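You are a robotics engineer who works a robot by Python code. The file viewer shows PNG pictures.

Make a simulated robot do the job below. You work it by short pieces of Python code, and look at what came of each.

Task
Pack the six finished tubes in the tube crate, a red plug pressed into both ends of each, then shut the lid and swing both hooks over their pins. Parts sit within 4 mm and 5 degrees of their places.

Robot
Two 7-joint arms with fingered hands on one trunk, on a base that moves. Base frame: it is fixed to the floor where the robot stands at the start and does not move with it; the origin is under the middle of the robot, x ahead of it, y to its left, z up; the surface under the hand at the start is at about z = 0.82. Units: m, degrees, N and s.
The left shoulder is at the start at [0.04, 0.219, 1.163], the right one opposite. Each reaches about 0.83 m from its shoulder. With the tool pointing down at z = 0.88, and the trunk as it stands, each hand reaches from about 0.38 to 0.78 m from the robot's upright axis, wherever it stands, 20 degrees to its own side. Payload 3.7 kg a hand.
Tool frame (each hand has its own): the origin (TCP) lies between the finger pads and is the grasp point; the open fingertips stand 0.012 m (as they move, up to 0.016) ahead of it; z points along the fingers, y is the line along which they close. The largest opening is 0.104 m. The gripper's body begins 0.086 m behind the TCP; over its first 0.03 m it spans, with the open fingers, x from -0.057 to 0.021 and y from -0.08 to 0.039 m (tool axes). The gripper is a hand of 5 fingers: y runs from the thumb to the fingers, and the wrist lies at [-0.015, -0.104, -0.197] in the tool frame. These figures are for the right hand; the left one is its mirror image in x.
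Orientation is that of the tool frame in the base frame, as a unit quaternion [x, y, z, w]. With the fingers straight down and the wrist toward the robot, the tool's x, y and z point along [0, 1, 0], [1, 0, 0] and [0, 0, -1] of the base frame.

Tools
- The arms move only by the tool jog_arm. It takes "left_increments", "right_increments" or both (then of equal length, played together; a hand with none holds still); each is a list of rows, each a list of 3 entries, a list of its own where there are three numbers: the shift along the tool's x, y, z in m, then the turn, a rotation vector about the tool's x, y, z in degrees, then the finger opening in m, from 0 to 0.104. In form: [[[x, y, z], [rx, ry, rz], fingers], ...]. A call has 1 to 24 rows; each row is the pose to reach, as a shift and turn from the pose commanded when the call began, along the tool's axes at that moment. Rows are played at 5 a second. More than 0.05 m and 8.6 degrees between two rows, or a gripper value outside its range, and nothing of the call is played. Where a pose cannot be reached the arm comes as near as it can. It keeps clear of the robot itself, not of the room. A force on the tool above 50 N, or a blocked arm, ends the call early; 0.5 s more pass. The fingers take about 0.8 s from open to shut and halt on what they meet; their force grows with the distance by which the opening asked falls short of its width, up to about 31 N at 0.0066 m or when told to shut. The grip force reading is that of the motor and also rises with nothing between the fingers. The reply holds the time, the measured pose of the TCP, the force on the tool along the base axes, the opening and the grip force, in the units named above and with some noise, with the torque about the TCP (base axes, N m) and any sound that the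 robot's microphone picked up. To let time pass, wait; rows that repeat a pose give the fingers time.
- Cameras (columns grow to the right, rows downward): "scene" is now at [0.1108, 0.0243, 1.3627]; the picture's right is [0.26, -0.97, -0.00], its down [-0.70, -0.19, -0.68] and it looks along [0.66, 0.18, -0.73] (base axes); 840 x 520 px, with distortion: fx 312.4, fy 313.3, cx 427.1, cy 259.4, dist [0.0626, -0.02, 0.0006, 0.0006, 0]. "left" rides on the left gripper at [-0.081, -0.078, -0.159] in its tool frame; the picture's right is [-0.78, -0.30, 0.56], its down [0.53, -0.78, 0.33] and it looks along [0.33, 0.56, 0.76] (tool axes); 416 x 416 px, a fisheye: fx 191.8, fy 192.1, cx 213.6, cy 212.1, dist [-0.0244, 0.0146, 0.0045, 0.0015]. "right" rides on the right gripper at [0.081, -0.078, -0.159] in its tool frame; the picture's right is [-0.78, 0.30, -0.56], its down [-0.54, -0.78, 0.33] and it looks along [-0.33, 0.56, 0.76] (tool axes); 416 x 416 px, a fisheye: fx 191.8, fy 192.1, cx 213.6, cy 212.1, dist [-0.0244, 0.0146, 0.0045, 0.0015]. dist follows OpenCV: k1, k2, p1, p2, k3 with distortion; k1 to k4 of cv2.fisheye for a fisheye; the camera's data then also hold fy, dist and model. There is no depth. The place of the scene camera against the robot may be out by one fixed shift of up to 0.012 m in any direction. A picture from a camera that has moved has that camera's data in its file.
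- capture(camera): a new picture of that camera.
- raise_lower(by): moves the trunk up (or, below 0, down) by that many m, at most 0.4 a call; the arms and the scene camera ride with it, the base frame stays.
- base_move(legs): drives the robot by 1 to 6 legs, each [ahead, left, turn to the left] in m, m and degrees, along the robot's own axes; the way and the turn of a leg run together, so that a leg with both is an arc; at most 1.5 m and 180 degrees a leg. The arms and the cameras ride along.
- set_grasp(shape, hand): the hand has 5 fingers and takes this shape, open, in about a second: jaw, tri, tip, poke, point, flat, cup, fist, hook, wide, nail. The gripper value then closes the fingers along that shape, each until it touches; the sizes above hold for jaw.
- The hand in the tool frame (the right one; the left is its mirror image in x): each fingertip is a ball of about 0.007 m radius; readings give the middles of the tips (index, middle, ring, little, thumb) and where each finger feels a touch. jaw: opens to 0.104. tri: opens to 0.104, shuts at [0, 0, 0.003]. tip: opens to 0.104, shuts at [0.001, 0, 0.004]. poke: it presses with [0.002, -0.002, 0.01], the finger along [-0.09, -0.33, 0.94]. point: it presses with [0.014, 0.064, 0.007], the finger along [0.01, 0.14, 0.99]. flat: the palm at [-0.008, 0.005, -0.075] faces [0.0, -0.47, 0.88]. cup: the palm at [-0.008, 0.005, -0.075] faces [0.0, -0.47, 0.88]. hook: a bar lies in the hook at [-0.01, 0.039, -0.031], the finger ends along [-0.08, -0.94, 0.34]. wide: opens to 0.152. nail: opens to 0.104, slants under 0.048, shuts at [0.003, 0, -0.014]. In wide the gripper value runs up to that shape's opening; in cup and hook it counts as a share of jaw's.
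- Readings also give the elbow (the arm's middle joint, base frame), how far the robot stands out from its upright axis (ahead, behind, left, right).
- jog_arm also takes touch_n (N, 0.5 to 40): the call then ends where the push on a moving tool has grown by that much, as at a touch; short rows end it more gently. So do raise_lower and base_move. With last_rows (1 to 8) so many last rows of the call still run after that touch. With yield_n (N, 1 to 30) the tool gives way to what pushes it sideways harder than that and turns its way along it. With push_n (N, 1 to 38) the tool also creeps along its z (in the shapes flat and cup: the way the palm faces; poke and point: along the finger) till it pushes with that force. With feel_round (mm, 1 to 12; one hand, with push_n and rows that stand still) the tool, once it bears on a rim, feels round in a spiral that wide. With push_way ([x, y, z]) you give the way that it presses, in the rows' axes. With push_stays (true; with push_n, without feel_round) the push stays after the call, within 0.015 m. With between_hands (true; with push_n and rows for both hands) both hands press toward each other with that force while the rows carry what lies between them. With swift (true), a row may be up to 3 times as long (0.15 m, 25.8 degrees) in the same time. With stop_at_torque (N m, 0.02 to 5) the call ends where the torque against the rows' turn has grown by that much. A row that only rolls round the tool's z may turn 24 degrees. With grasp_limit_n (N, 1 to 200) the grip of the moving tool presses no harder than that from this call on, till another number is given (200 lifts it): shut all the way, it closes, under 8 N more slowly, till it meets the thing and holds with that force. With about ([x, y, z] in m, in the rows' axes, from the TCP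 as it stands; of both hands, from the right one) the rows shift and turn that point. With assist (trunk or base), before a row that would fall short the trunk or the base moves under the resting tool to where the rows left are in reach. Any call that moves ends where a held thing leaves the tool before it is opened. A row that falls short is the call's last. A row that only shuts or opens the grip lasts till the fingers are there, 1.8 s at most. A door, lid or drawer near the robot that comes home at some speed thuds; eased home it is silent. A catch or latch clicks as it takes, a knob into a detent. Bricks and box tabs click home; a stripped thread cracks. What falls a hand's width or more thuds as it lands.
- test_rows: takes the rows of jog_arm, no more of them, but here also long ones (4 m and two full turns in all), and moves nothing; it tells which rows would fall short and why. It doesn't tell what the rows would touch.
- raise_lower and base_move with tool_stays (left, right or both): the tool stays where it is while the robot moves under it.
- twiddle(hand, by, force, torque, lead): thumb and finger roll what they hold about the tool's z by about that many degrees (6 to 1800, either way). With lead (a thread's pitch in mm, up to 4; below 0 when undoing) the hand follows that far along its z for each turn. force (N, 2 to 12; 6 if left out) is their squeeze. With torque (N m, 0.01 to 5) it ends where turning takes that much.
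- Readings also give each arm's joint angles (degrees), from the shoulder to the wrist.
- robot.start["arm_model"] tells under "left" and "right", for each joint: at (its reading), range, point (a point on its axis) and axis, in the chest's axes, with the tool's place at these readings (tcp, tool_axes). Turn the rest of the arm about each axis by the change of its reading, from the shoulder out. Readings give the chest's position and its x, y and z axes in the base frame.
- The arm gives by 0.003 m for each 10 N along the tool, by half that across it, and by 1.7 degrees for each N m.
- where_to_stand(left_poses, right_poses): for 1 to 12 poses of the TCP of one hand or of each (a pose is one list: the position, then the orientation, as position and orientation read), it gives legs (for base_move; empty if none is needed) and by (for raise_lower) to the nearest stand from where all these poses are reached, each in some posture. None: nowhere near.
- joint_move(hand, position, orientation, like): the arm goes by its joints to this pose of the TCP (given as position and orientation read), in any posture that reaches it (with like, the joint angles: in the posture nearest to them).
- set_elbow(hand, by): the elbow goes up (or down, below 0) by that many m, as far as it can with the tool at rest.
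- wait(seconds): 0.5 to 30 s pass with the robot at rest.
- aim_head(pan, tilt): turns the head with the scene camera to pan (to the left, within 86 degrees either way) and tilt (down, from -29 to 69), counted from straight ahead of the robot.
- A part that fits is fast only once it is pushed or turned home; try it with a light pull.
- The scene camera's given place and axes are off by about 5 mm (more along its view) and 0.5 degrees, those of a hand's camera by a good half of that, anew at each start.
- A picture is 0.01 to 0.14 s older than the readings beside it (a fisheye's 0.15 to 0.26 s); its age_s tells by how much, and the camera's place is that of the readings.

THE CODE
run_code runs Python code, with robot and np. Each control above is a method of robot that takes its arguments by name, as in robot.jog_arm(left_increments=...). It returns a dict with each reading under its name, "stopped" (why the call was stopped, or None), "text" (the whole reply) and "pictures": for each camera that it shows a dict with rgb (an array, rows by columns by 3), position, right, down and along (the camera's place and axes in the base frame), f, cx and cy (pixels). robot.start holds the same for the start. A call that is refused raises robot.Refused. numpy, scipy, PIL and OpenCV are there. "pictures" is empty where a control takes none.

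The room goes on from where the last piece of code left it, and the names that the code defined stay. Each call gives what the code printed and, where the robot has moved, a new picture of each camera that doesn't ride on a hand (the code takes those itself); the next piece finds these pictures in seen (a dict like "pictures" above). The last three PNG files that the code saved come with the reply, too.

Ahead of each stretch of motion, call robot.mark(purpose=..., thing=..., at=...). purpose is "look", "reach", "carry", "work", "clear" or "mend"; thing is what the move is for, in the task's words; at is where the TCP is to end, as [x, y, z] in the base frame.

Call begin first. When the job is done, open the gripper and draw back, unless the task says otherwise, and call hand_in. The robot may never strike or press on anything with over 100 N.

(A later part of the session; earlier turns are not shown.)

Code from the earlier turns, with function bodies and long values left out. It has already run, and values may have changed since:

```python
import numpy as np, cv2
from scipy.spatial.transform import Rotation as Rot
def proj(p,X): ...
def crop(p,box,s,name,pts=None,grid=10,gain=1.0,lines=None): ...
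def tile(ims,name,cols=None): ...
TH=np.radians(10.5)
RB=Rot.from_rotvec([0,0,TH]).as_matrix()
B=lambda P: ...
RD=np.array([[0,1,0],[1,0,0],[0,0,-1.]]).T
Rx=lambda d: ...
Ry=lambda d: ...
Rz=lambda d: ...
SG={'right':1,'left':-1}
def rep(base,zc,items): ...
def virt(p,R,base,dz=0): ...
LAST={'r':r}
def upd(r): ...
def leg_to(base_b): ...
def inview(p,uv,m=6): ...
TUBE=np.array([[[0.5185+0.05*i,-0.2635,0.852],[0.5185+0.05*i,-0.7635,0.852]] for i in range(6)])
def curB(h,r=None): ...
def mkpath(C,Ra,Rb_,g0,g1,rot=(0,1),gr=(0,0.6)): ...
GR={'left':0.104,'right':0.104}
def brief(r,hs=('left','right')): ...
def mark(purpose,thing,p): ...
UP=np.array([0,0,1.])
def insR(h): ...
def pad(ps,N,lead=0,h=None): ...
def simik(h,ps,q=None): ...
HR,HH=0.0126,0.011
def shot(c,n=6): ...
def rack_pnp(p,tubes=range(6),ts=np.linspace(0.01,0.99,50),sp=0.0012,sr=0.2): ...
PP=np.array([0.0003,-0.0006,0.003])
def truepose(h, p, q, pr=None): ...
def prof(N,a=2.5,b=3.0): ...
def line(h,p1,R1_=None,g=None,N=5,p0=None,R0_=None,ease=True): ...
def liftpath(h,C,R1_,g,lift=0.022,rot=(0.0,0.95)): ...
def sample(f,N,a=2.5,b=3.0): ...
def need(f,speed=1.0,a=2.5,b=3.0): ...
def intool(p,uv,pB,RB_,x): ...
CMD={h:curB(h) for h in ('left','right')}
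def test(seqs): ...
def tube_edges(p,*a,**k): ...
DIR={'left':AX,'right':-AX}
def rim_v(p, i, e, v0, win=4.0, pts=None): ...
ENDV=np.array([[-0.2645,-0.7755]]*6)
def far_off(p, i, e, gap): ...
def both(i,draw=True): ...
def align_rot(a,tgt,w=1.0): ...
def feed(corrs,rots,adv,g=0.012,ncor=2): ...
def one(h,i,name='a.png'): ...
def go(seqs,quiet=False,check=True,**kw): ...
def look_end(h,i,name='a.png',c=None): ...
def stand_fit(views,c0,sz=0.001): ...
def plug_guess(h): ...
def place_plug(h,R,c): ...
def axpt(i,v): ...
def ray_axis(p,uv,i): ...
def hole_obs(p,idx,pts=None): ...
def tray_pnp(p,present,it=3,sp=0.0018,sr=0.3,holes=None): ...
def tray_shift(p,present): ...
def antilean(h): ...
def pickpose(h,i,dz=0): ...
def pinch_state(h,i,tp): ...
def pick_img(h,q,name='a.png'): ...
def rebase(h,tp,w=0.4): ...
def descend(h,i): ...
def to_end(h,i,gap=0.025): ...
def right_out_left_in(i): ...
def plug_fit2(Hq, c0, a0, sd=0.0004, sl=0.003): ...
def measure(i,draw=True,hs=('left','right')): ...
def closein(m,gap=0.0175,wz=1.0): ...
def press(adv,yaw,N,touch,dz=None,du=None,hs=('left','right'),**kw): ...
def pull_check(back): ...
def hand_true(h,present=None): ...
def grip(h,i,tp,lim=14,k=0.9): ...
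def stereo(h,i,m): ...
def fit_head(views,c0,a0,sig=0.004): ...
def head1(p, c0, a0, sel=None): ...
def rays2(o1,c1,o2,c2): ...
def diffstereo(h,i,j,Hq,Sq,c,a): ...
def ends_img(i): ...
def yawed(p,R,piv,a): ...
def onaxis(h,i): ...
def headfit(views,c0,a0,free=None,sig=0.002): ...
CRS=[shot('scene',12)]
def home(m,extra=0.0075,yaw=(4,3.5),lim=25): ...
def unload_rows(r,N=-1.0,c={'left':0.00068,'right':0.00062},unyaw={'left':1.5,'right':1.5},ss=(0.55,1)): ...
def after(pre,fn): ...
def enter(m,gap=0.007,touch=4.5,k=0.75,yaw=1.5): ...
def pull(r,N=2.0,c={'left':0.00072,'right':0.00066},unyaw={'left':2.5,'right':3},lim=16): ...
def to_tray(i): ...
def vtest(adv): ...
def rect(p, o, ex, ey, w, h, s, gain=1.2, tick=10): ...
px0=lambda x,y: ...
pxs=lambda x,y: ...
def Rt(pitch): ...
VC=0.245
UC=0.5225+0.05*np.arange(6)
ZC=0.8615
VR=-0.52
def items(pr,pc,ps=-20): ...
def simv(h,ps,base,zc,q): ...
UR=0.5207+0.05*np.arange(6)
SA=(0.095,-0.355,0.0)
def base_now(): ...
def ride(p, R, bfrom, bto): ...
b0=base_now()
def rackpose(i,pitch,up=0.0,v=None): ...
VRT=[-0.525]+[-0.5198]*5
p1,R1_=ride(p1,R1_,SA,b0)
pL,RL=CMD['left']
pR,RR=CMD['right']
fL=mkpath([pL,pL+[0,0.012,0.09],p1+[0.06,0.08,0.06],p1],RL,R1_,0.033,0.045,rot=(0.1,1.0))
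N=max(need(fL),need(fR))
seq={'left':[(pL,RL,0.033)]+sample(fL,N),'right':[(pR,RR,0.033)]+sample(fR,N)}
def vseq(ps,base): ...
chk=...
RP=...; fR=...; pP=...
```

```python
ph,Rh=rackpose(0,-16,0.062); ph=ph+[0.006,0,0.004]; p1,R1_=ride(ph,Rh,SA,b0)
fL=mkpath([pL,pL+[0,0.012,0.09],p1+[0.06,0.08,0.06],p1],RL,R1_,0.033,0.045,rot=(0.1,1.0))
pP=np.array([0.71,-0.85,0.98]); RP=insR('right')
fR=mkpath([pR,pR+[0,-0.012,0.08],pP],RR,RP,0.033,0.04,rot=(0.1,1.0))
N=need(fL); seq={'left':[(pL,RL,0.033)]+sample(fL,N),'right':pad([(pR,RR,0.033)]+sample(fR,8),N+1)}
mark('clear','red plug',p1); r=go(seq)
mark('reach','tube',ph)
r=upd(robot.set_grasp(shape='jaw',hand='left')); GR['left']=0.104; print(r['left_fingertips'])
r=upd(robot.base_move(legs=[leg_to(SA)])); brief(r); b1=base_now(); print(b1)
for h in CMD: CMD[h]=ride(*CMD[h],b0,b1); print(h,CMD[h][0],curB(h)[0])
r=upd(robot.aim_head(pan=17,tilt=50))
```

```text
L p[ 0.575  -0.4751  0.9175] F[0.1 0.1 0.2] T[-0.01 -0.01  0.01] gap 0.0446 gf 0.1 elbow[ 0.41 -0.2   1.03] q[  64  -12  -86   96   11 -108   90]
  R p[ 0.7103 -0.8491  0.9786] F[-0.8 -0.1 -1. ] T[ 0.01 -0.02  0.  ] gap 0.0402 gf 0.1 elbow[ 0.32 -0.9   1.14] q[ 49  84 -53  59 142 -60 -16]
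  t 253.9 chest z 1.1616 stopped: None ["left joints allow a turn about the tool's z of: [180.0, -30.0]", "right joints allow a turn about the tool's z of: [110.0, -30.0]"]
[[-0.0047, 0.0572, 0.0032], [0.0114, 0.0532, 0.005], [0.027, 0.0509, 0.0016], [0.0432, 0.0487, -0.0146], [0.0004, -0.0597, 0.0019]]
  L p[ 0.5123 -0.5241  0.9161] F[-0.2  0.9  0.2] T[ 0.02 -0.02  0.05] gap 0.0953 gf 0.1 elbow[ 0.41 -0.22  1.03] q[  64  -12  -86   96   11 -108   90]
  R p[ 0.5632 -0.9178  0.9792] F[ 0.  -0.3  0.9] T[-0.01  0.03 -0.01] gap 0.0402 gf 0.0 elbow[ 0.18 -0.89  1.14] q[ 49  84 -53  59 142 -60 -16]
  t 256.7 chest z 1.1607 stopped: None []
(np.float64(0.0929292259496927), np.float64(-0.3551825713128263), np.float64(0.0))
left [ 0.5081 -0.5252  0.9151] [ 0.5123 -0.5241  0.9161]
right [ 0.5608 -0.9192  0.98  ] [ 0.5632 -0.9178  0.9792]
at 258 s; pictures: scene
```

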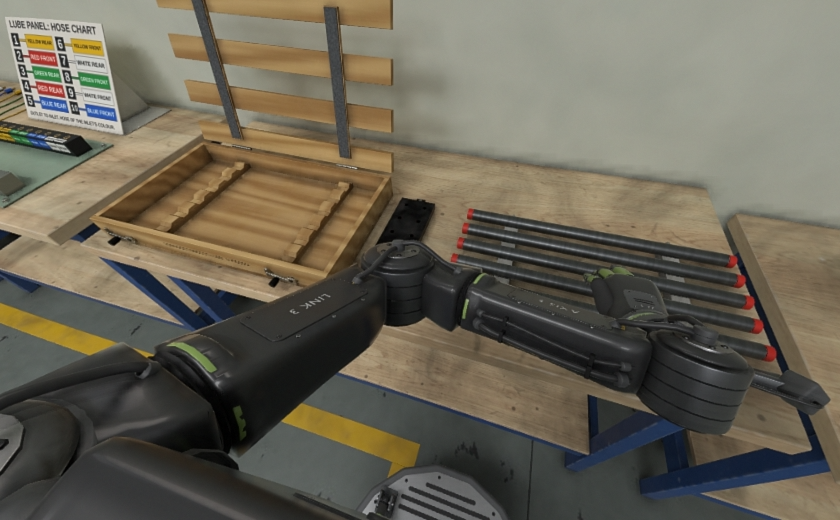

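```python
S=shot('scene',10); CRS.append(S); pl=shot('left',8); Hq,y,v=rack_pnp(pl); tp=truepose('left',pl,Hq)
print(sum(len(t[0]) for t in v['tube'].values()),(y*1000).round(1),tp[0],tp[2],curB('left')[0])
pr_=shot('right',8); Rq,y,v=rack_pnp(pr_); print(sum(len(t[0]) for t in v['tube'].values()),(y*1000).round(1))
def plug_v(p,i,e):
    h='left' if e==0 else 'right'; c=axpt(i,ENDV[i,e]); o=RB.T@p['position']
    if not inview(p,proj(p,B(c))[0]): return np.nan,0,0
    sel=None
    for k in range(2): c,n=head1(p,c,DIR[h],sel)
    X,miss=rays2(TUBE[i,0],TUBE[i,1],o,c); return round(X[1],4),round(miss*1000,1),n
for i in range(6): print(i,'L cam left end',plug_v(Hq,i,0),'R cam right end',plug_v(Rq,i,1))
ims=[crop(pl,(0,0,416,416),2,None,gain=1.3,grid=50),crop(pr_,(0,0,416,416),2,None,gain=1.3,grid=50)]; tile(ims,'a.png',2)
rect(S,(0.44,0.56,0.8845),(0,-1,0),(1,0,0),620,400,3,tick=10).save('b.png')
```

```text
86 [-0.5  0.3 -1.6  6.3  3.8  0.6] [ 0.5117 -0.5253  0.9174] [-0.1638 -0.1563 -0.3593] [ 0.5121 -0.5242  0.9162]
201 [-0.2 -0.4 -1.3  1.1  4.2 -0.4]
0 L cam left end (np.float64(-0.2724), np.float64(0.9), 18) R cam right end (np.float64(-0.7837), np.float64(0.7), 90)
1 L cam left end (np.float64(-0.264), np.float64(0.0), 0) R cam right end (np.float64(-0.7769), np.float64(0.2), 87)
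2 L cam left end (np.float64(-0.264), np.float64(0.0), 0) R cam right end (np.float64(-0.774), np.float64(0.2), 82)
3 L cam left end (np.float64(-0.264), np.float64(0.0), 0) R cam right end (np.float64(-0.7757), np.float64(0.0), 77)
4 L cam left end (np.float64(-0.264), np.float64(0.0), 0) R cam right end (np.float64(-0.7759), np.float64(0.6), 72)
5 L cam left end (np.float64(-0.264), np.float64(0.0), 0) R cam right end (np.float64(-0.7758), np.float64(0.7), 59)
at 267 s; pictures: a.png, b.png
```

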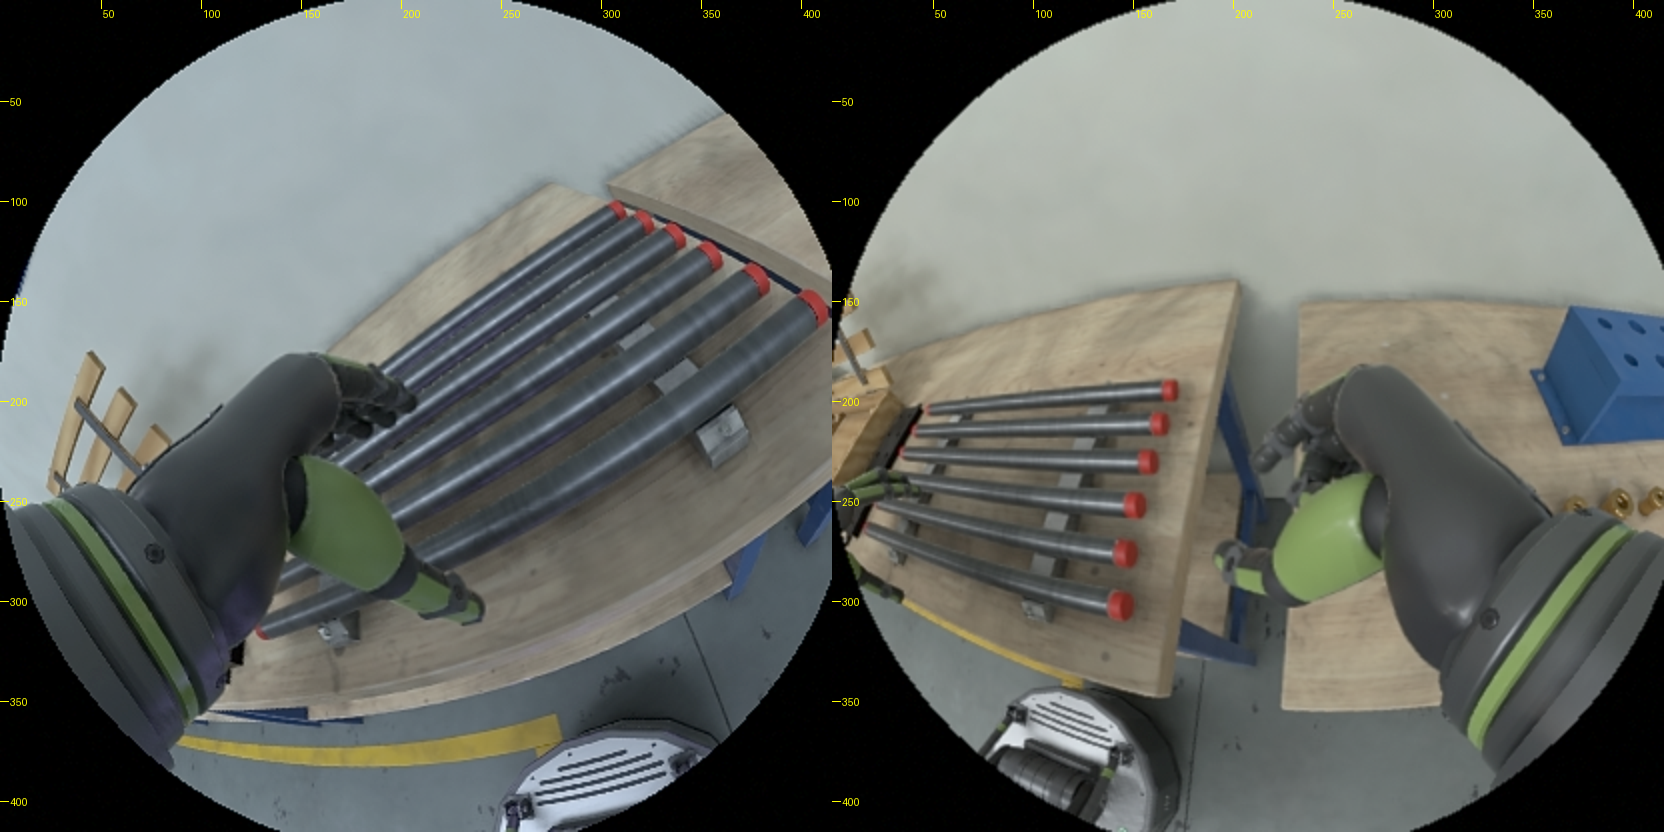

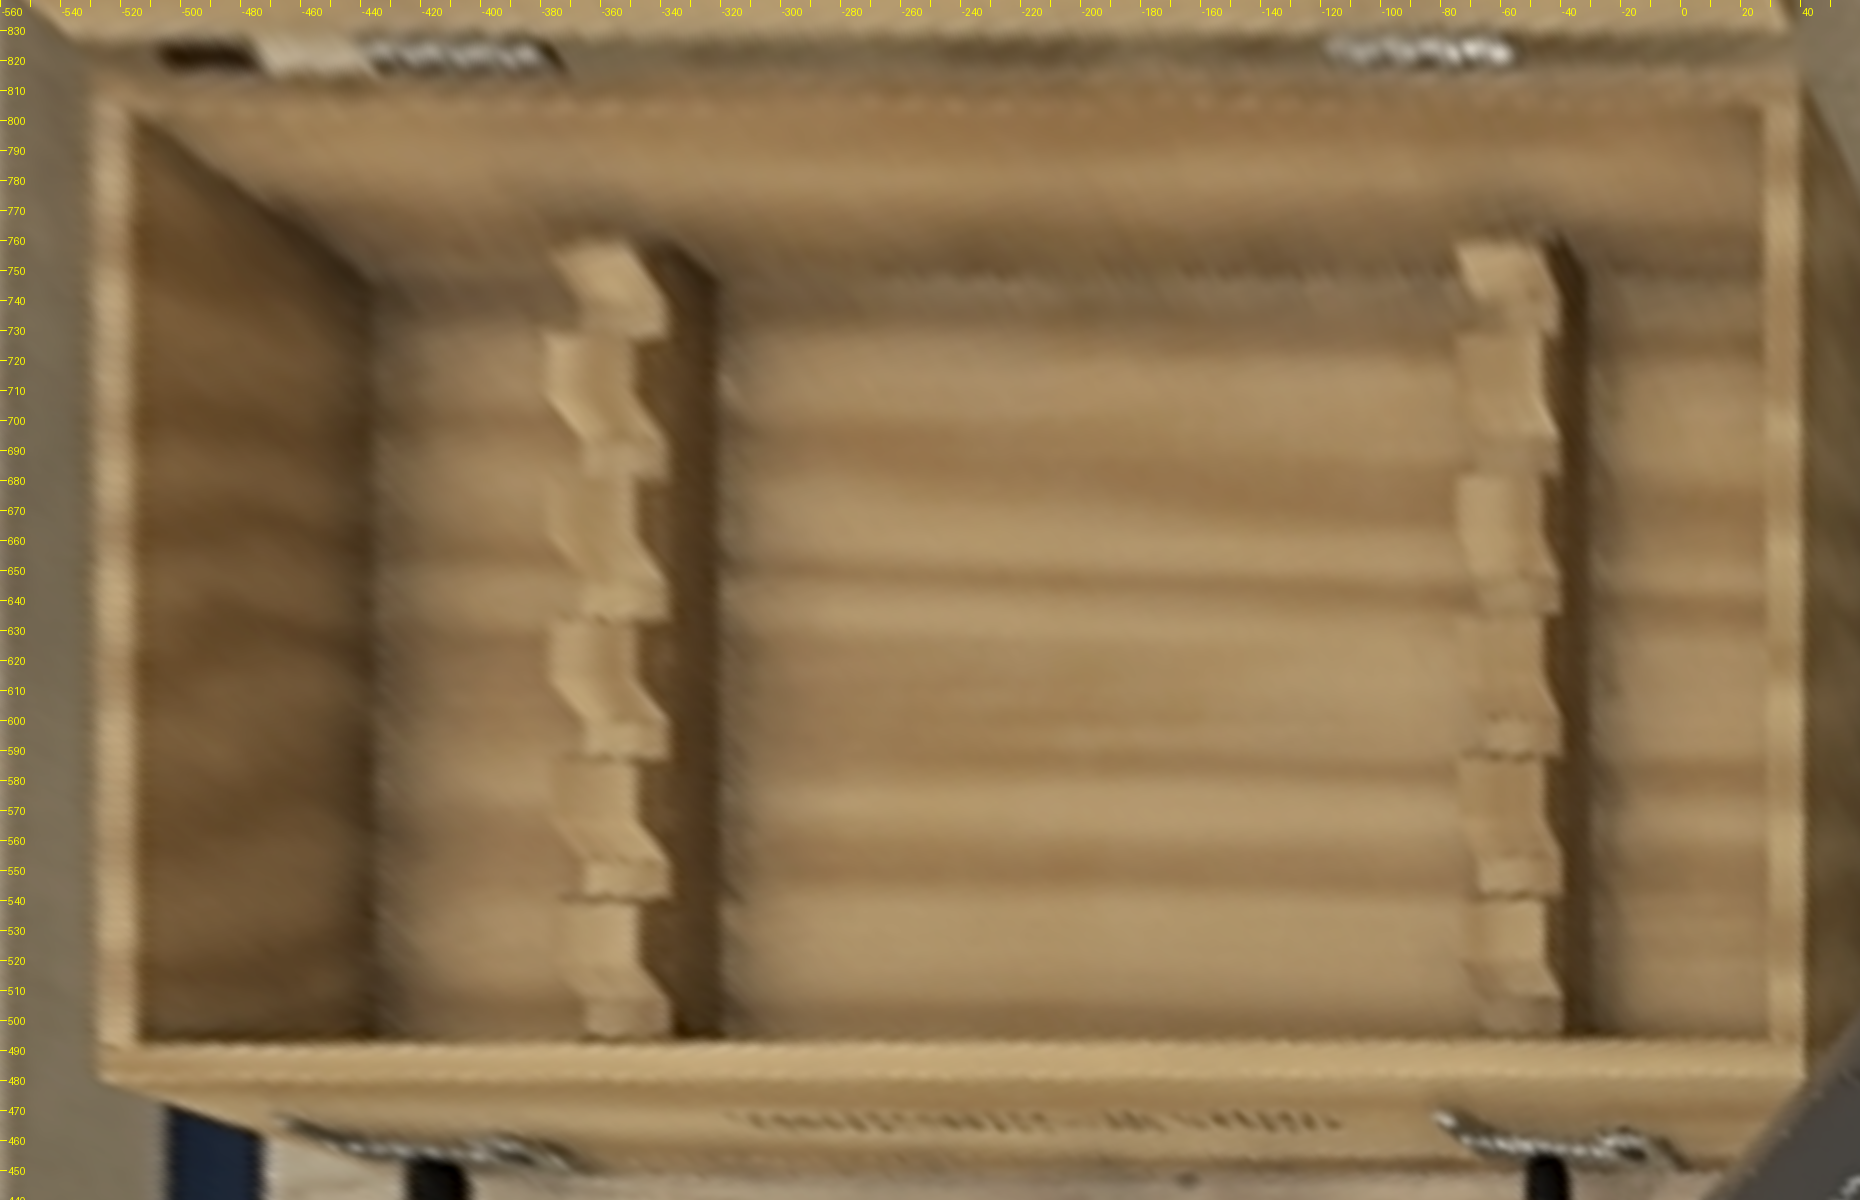

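```python
VC=0.244; VRT=[-0.528,-0.521,-0.518,-0.5198,-0.520,-0.520]
ENDV[:,1]=[-0.7837,-0.7769,-0.774,-0.7757,-0.7759,-0.7758]; ENDV[:,0]=ENDV[:,1]+0.5117
CMD['left']=(0.5*(tp[0]+curB('left')[0]),CMD['left'][1]); CMD['right']=curB('right')
p0,R0_=CMD['left']; p1,R1_=rackpose(0,-16,0.028)
f=mkpath([p0,p1],R0_,R1_,0.075,0.036,gr=(0,0.7)); ps=sample(f,4,1.5,1.5)
mark('reach','tube',rackpose(0,-16)[0]); r=go({'left':ps}); print(r['left_fingertips'])
def lefttrue(tubes):
    pl=shot('left',6); Hq,y,v=rack_pnp(pl,tubes); tp=truepose('left',pl,Hq); return Hq,tp,sum(len(t[0]) for t in v['tube'].values())
Hq,tp,n=lefttrue(range(6)); print(n,tp[0],p1,tp[2])
crop(Hq,(130,150,290,310),6,'a.png',gain=1.5,grid=20)
```

```text
L p[ 0.5141 -0.5274  0.8797] F[-0.1  0.9 -0.3] T[0.02 0.01 0.  ] gap 0.0401 gf 5.8 elbow[ 0.41 -0.22  1.02] q[  62  -12  -90   92   10 -104   94]
  t 268.3 chest z 1.1604 stopped: None ["left joints allow a turn about the tool's z of: [170.0, -30.0]"]
[[-0.0059, 0.0251, 0.0039], [0.0104, 0.0278, 0.0042], [0.0269, 0.0269, 0.0], [0.0441, 0.028, -0.0125], [-0.0004, -0.0278, 0.0028]]
39 [ 0.5135 -0.5278  0.8807] [ 0.5135 -0.528   0.8784] [-0.0676 -0.115  -0.124 ]
at 268 s; pictures: scene, a.png
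```

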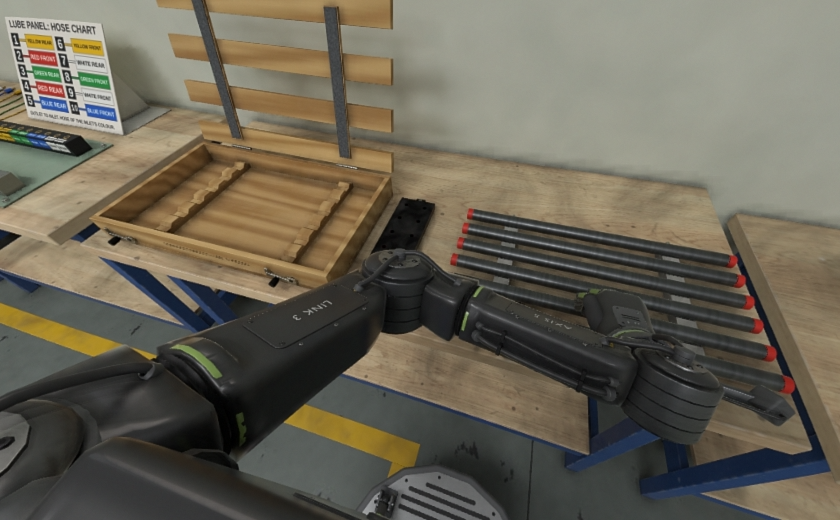

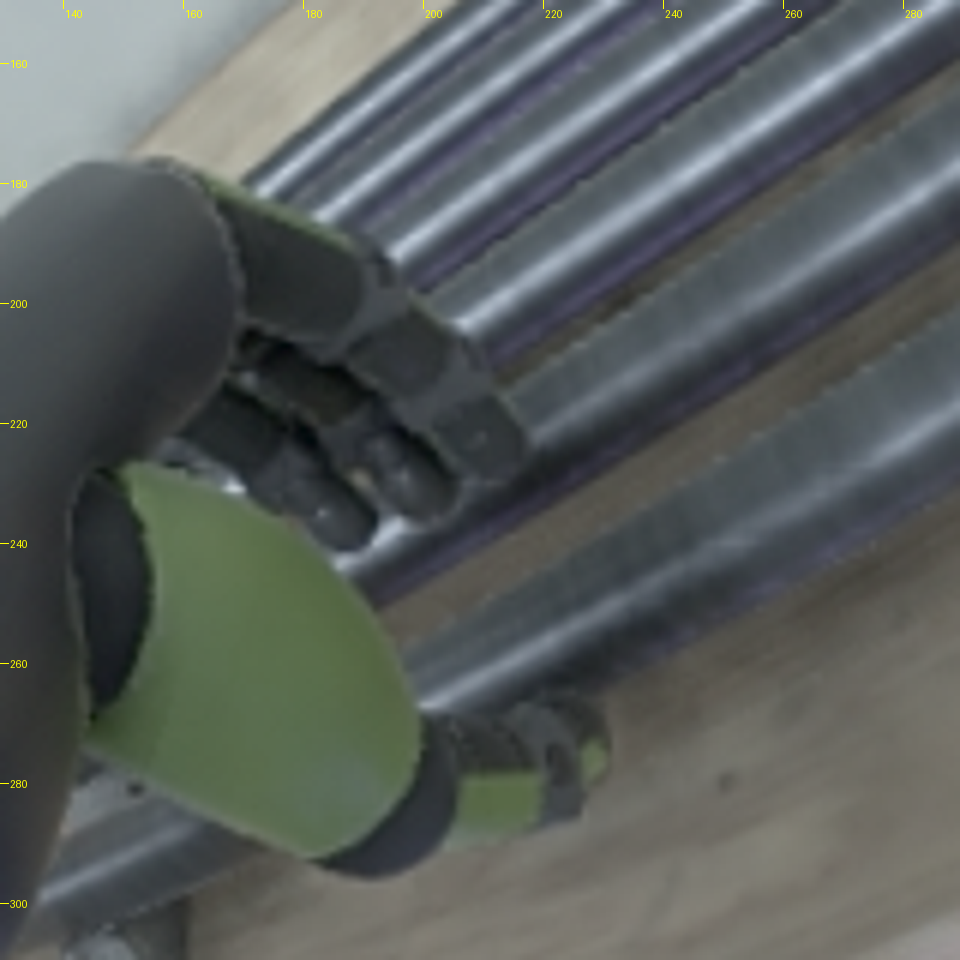

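```python
CMD['left']=(0.5*(tp[0]+curB('left')[0]),CMD['left'][1])
p0,R0_=CMD['left']; p1,R1_=rackpose(0,-16,-0.0005); pm=p1-R1_[:,1]*0.0015
f=mkpath([p0,pm],R0_,R1_,0.033,0.033); ps=sample(f,4,1.3,1.8)
r=go({'left':ps},touch_n=6); Hq,tp,n=lefttrue(range(6)); print(n,tp[0],p1,r['left_fingertips'])
if r['stopped'] is None and np.abs(curB('left')[0]-pm).max()<0.004:
    p0=CMD['left'][0]; d=(p1-0.5*(tp[0]+curB('left')[0]))*0.7
    r=go({'left':[(p0+d,R1_,0.022),(p0+d,R1_,0.008),(p0+d,R1_,0.008)]},grasp_limit_n=200); print(r['left_fingertips'])
    Hq,tp,n=lefttrue(range(6)); print(n,tp[0],p1,tp[2])
crop(Hq,(130,150,290,310),6,'a.png',gain=1.5,grid=20)
```

```text
L p[ 0.5197 -0.5289  0.8497] F[ 0.6  0.5 -0.1] T[-0.01  0.   -0.01] gap 0.0342 gf 0.0 elbow[ 0.4  -0.22  1.01] q[  60  -11  -93   89    8 -100   95]
  t 270.1 chest z 1.1604 stopped: None ["left joints allow a turn about the tool's z of: [90.0, -20.0]"]
18 [ 0.5198 -0.5289  0.8502] [ 0.5214 -0.528   0.851 ] [[-0.0063, 0.0238, 0.004], [0.0118, 0.024, 0.0045], [0.0265, 0.024, -0.0003], [0.0426, 0.0263, -0.0128], [0.0, -0.0248, 0.0037]]
  L p[ 0.5221 -0.5272  0.8498] F[-0.9  0.9 -0.5] T[ 0.05  0.05 -0.11] gap 0.0205 gf 30.7 elbow[ 0.4  -0.22  1.01] q[  60  -11  -92   89    8 -100   94]
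  t 271.5 chest z 1.1604 stopped: None ['left_mean force: [-1.19, -0.2, -0.27]', 'left_touch: [[-0.006, 0.0143, 0.0024], [0.0112, 0.0143, 0.004], [0.0273, 0.0142, 0.0], -, [-0.0003, -0.0133, 0.0021]]', 'right_mean force: [0.41, 0.15, 0.11]', "left joints allow a turn about the tool's z of: [90.0, -20.0]", 'heard: pop, pop']
[[-0.0064, 0.0175, 0.0026], [0.0112, 0.0184, 0.0037], [0.0268, 0.0184, -0.0009], [0.0432, 0.016, -0.013], [0.0002, -0.0182, 0.0012]]
21 [ 0.5219 -0.5272  0.8504] [ 0.5214 -0.528   0.851 ] [ 0.0506 -0.0565 -0.0962]
at 272 s; pictures: scene, a.png
```

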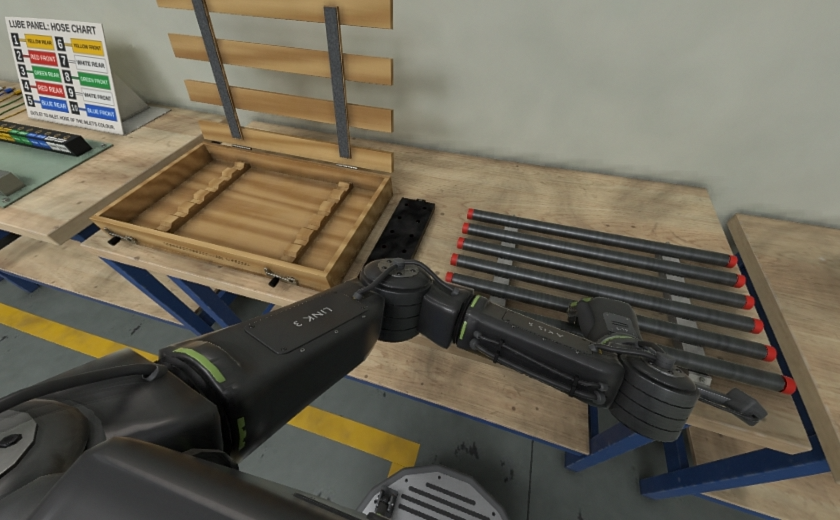

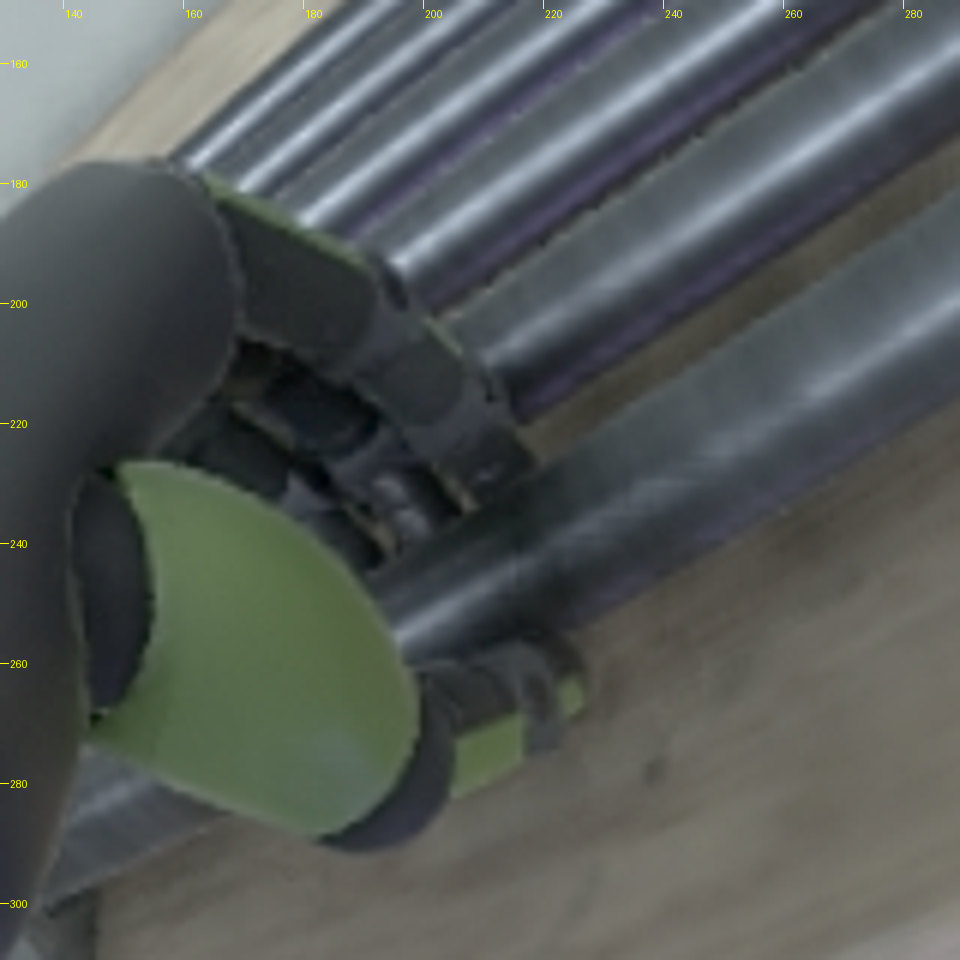

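```python
S=shot('scene',10); Rr=shot('right',10); Ll=shot('left',10); ims=[]
for p,e,w,s in ((S,0,30,10),(S,1,30,10),(Rr,1,30,10),(Ll,1,30,10),(Ll,0,30,10),(Rr,0,30,10)):
    u,v_=proj(p,B(axpt(0,ENDV[0,e])))[0]; ims.append(crop(p,(u-w,v_-w,u+w,v_+w),s,None,gain=1.4))
tile(ims,'a.png',3)
Rq,y,v=rack_pnp(Rr); print(y,[plug_v(Rq,i,1) for i in range(3)])
crop(Rr,(90,220,200,330),9,'b.png',gain=1.4)
```

```text
[-0.0001 -0.0007 -0.0007  0.      0.0021 -0.0002] [(np.float64(-0.7851), np.float64(1.0), 90), (np.float64(-0.7763), np.float64(0.3), 87), (np.float64(-0.7734), np.float64(0.1), 82)]
at 272 s; pictures: a.png, b.png
```

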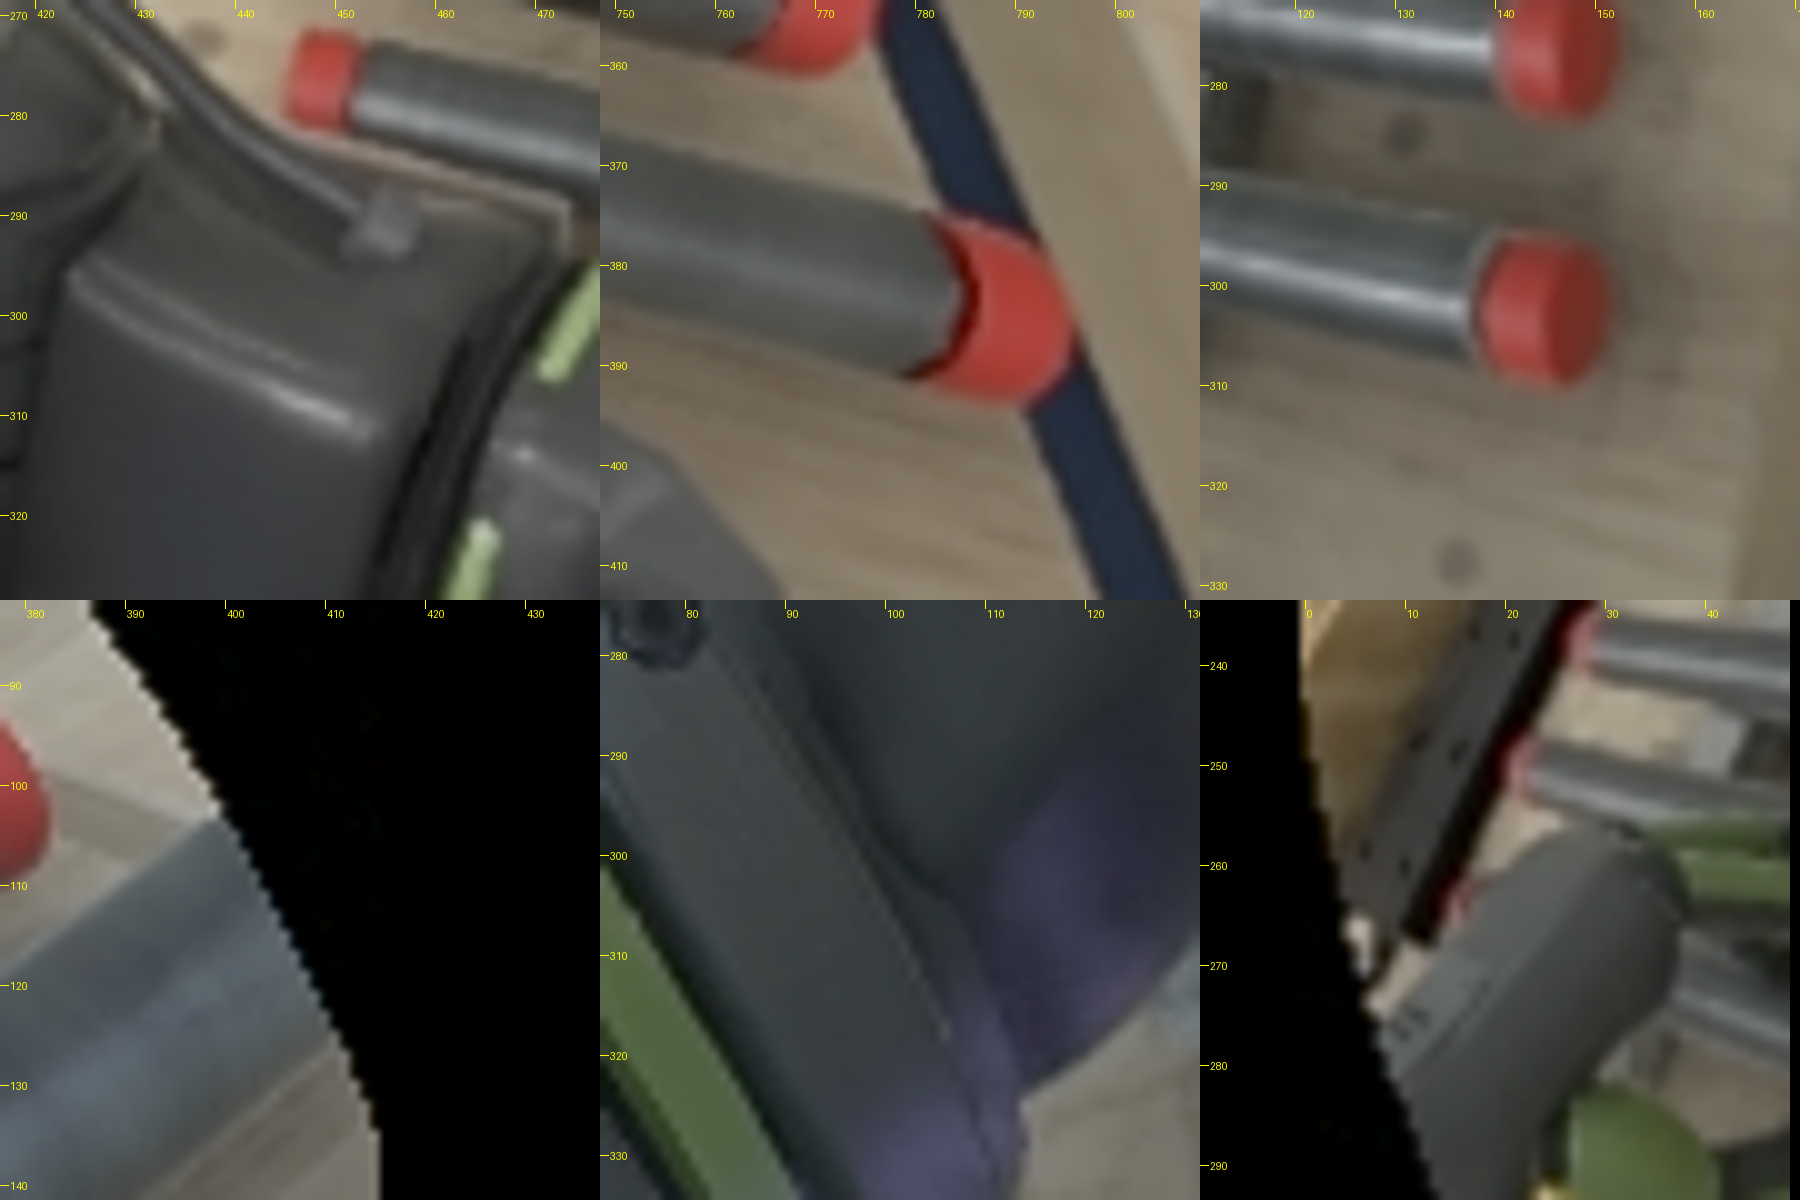

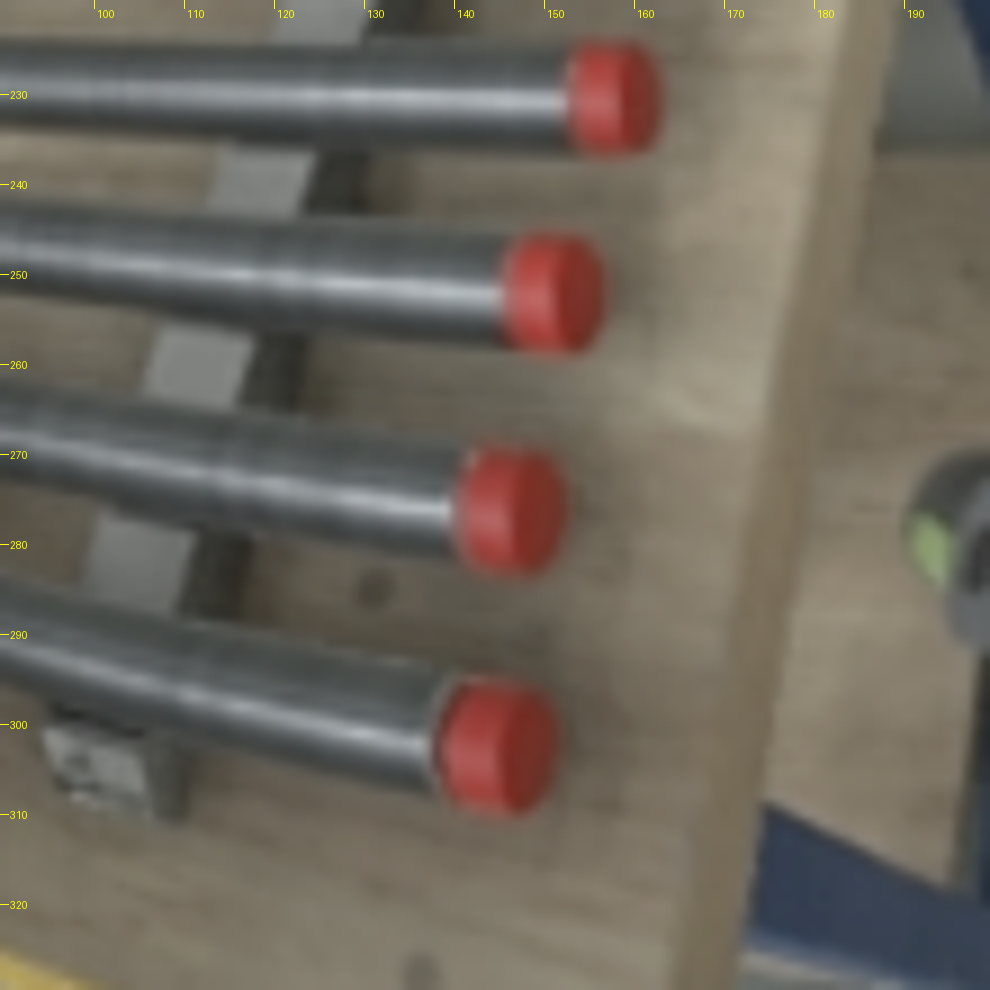

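```python
ims=[]
for p,e,w,s in ((CRS[-1],1,20,15),(S,1,20,15),(pr_,1,20,15),(Rr,1,20,15),(CRS[0],0,20,15),(S,0,20,15)):
    u,v_=proj(p,B(axpt(0,ENDV[0,e])))[0]; ims.append(crop(p,(u-w,v_-w*0.8,u+w,v_+w*0.8),s,None,gain=1.4))
tile(ims,'a.png',2)
print(LAST['r']['text'])
```

```text
time_s: 271.5
left_position: [0.6094, -0.4232, 0.8498]
left_orientation: [0.632, 0.763, 0.105, 0.09]
left_wrist_force: [-1.0, 0.7, -0.5]
left_mean force: [-1.19, -0.2, -0.27]
left_wrist_torque: [0.04, 0.06, -0.11]
left_finger_gap: 0.0205
left_finger_force: 30.7
left_shape: jaw
left_fingertips: [[-0.0064, 0.0175, 0.0026], [0.0112, 0.0184, 0.0037], [0.0268, 0.0184, -0.0009], [0.0432, 0.016, -0.013], [0.0002, -0.0182, 0.0012]]
left_touch: [[-0.006, 0.0143, 0.0024], [0.0112, 0.0143, 0.004], [0.0273, 0.0142, 0.0], -, [-0.0003, -0.0133, 0.0021]]
left_joint angles: [60.0, -11.2, -92.5, 89.0, 7.6, -99.6, 94.4]
left_elbow: [0.4332, -0.1401, 1.0079]
right_position: [0.721, -0.7998, 0.9794]
right_orientation: [0.665, 0.642, 0.274, -0.265]
right_wrist_force: [-0.2, 0.6, 0.1]
right_mean force: [0.41, 0.15, 0.11]
right_wrist_torque: [-0.02, 0.0, 0.01]
right_finger_gap: 0.0402
right_finger_force: 0.1
right_shape: tip
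right_fingertips: [[-0.0001, 0.0275, 0.0039], [-0.0083, -0.004, -0.0465], [-0.0252, -0.007, -0.0562], [-0.0358, -0.0084, -0.0621], [-0.0003, -0.0288, 0.0032]]
right_joint angles: [49.2, 84.3, -53.3, 58.7, 141.7, -60.2, -16.1]
right_elbow: [0.335, -0.8408, 1.1388]
left joints allow a turn about the tool's z of: [90.0, -20.0]
trunk travel left (down, up): [-0.398, 0.073]
robot x, y, heading: [0.1561, -0.3324, 10.5]
stands out: [0.518, 0.345, 0.279, 0.747]
chest position: [0.1589, -0.3347, 1.1604]
chest axes: [[0.9835, 0.1808, -0.0014], [-0.1808, 0.9835, 0.0033], [0.002, -0.003, 1.0]]
head pan, tilt: [17.1, 49.9]
heard: pop, pop
at 272 s; pictures: a.png
```

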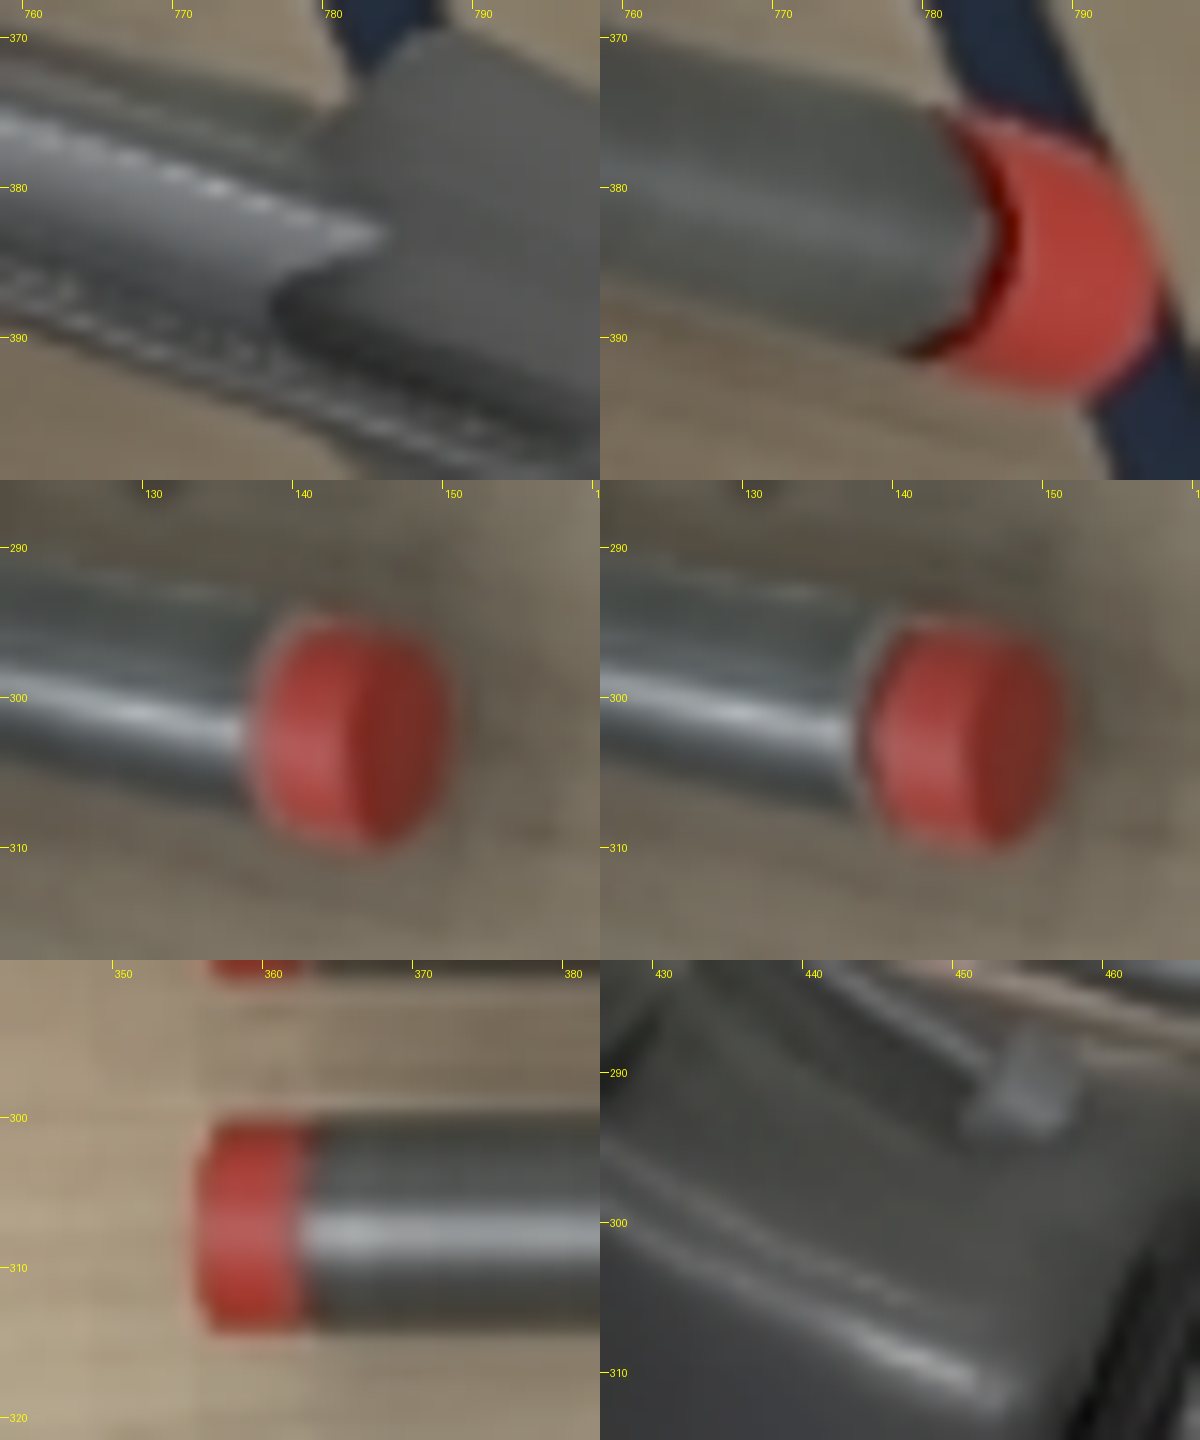

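```python
def plugpose(h,i,vu,below=0.0045,deep=0.0027,yaw=0):
    R=Rz(-SG[h]*yaw)@insR(h); top=axpt(i,vu)-DIR[h]*HH
    return top+DIR[h]*below-UP*deep-R@(PP*[SG[h],1,1]),R
pR,RR=CMD['right']; p1,R1_=plugpose('right',0,-0.7855); ph=p1-DIR['right']*0.016+UP*0.012
f=mkpath([pR,ph+[0,-0.03,0.05],ph],RR,R1_,0.04,0.036); ps=sample(f,need(f,0.8))
print(test({'right':ps+[(p1,R1_,0.036),(p1+DIR['right']*0.015,Rz(-4)@R1_,0.012)]}))
mark('mend','red plug',p1); r=go({'right':ps}); brief(r,['left'])
ENDV[0,1]=-0.7837
cR,tpR,HqR,dR=onaxis('right',0)
u,v_=proj(HqR,B(cR))[0]; crop(HqR,(u-45,v_-40,u+55,v_+40),10,'a.png',gain=1.4)
```

```text
every row is in reach
  R p[ 0.5231 -0.8093  0.8622] F[0.1 0.4 0.1] T[0.02 0.03 0.01] gap 0.0369 gf 0.2 elbow[ 0.17 -0.89  1.13] q[ 33  85 -61  76 160 -46 -38]
  t 273.4 chest z 1.1604 stopped: None ['left_touch: [[-0.0069, 0.0136, 0.0035], [0.0107, 0.0139, 0.0038], [0.0265, 0.0134, 0.0002], -, [-0.0001, -0.0124, 0.0031]]', "right joints allow a turn about the tool's z of: [150.0, -60.0]", 'heard: snap']
  L p[ 0.5221 -0.5273  0.8499] F[-0.4  0.7 -0.7] T[ 0.01  0.01 -0.13] gap 0.0205 gf 31.3 elbow[ 0.4  -0.22  1.01] q[  60  -11  -92   89    8 -100   94]
  t 273.4 chest z 1.1604 stopped: None ['left_touch: [[-0.0069, 0.0136, 0.0035], [0.0107, 0.0139, 0.0038], [0.0265, 0.0134, 0.0002], -, [-0.0001, -0.0124, 0.0031]]', "right joints allow a turn about the tool's z of: [150.0, -60.0]", 'heard: snap']
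right underside v -0.7835 miss 0.4 n 141 pinch: below top -12.5 side(u) 2.0 deep -11.9 rot [ 0.2  0.  -0.5]
at 273 s; pictures: scene, a.png
```

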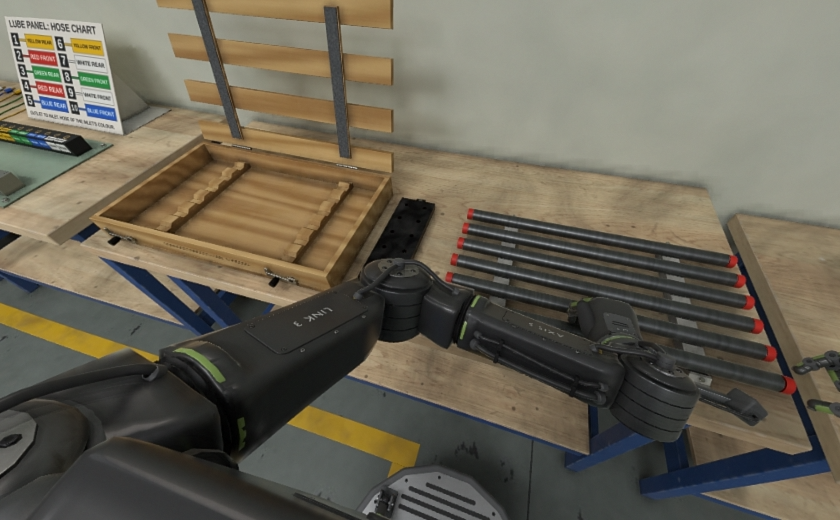

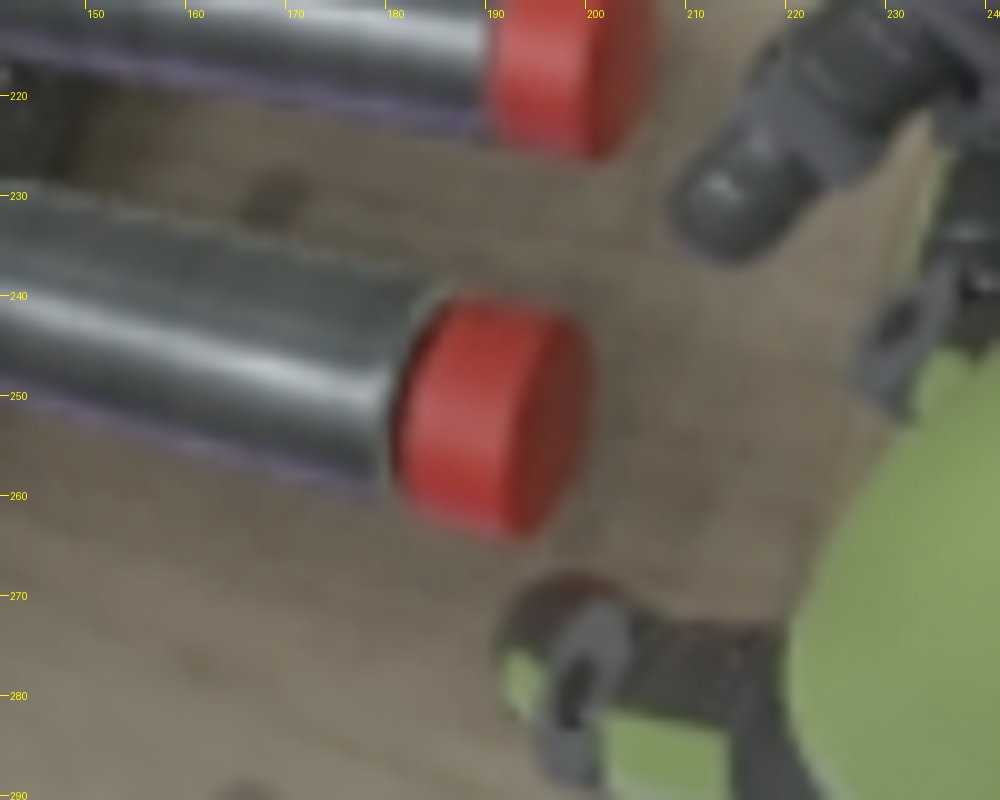

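```python
CMD['right']=(tpR[0].copy(),CMD['right'][1]); pR,RR=CMD['right']
top=axpt(0,cR[1])-DIR['right']*HH; tipoff=RR@np.array([0,0.0115,0.0038])
pc=top-DIR['right']*0.007+[0.001,0,0.0005]-tipoff
ps=[(pR+(pc-DIR['right']*0.009-pR)*0.5,RR,0.02),(pc-DIR['right']*0.009,RR,0.010),(pc-DIR['right']*0.005,RR,0.010)]+[(pc+DIR['right']*d,RR,0.010) for d in (-0.001,0.003,0.007,0.011,0.014)]
pL,RL=CMD['left']; psL=[(pL+DIR['left']*d,RL,0.008) for d in (0,0,0,0,0.0005,0.0015,0.003,0.004)]
mark('mend','red plug',pc); r=go({'right':ps,'left':psL},touch_n=13)
Rr=shot('right',8); S=shot('scene',8); ims=[]
for p,w,s in ((Rr,36,12),(S,24,18)):
    u,v_=proj(p,B(cR))[0]; ims.append(crop(p,(u-w,v_-w*0.8,u+w,v_+w*0.8),s,None,gain=1.4))
tile(ims,'a.png',2)
```

```text
R p[ 0.5093 -0.8037  0.8518] F[-0.4 -2.7 -0.1] T[ 0.01 -0.03 -0.05] gap 0.0099 gf 0.0 elbow[ 0.16 -0.89  1.14] q[ 30  87 -61  80 164 -42 -41]
  L p[ 0.5222 -0.5272  0.8501] F[-1.6  0.2 -0.2] T[ 0.02  0.04 -0.12] gap 0.0195 gf 31.1 elbow[ 0.4  -0.21  1.01] q[  60  -11  -92   89    8 -100   94]
  t 275.9 chest z 1.1604 stopped: stopped in row 8 (right hand): the force on the tool changed by as much as was asked; the commanded pose now lies on the row's line, as far along as the tool got ['left_touch: [[-0.007, 0.0134, 0.0029], [0.0106, 0.0134, 0.0041], [0.0278, 0.0137, 0.0], -, [-0.0004, -0.0132, 0.0023]]', 'right_touch: [[0.0029, 0.0158, 0.0129], -, -, -, -]', "left joints allow a turn about the tool's z of: [170.0, -20.0]", "right joints allow a turn about the tool's z of: [160.0, 0.0]", 'heard: snap', "stopped in row 8 (right hand): the force on the tool changed by as much as was asked; the commanded pose now lies on the row's line, as far along as the tool got"]
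at 276 s; pictures: scene, a.png
```

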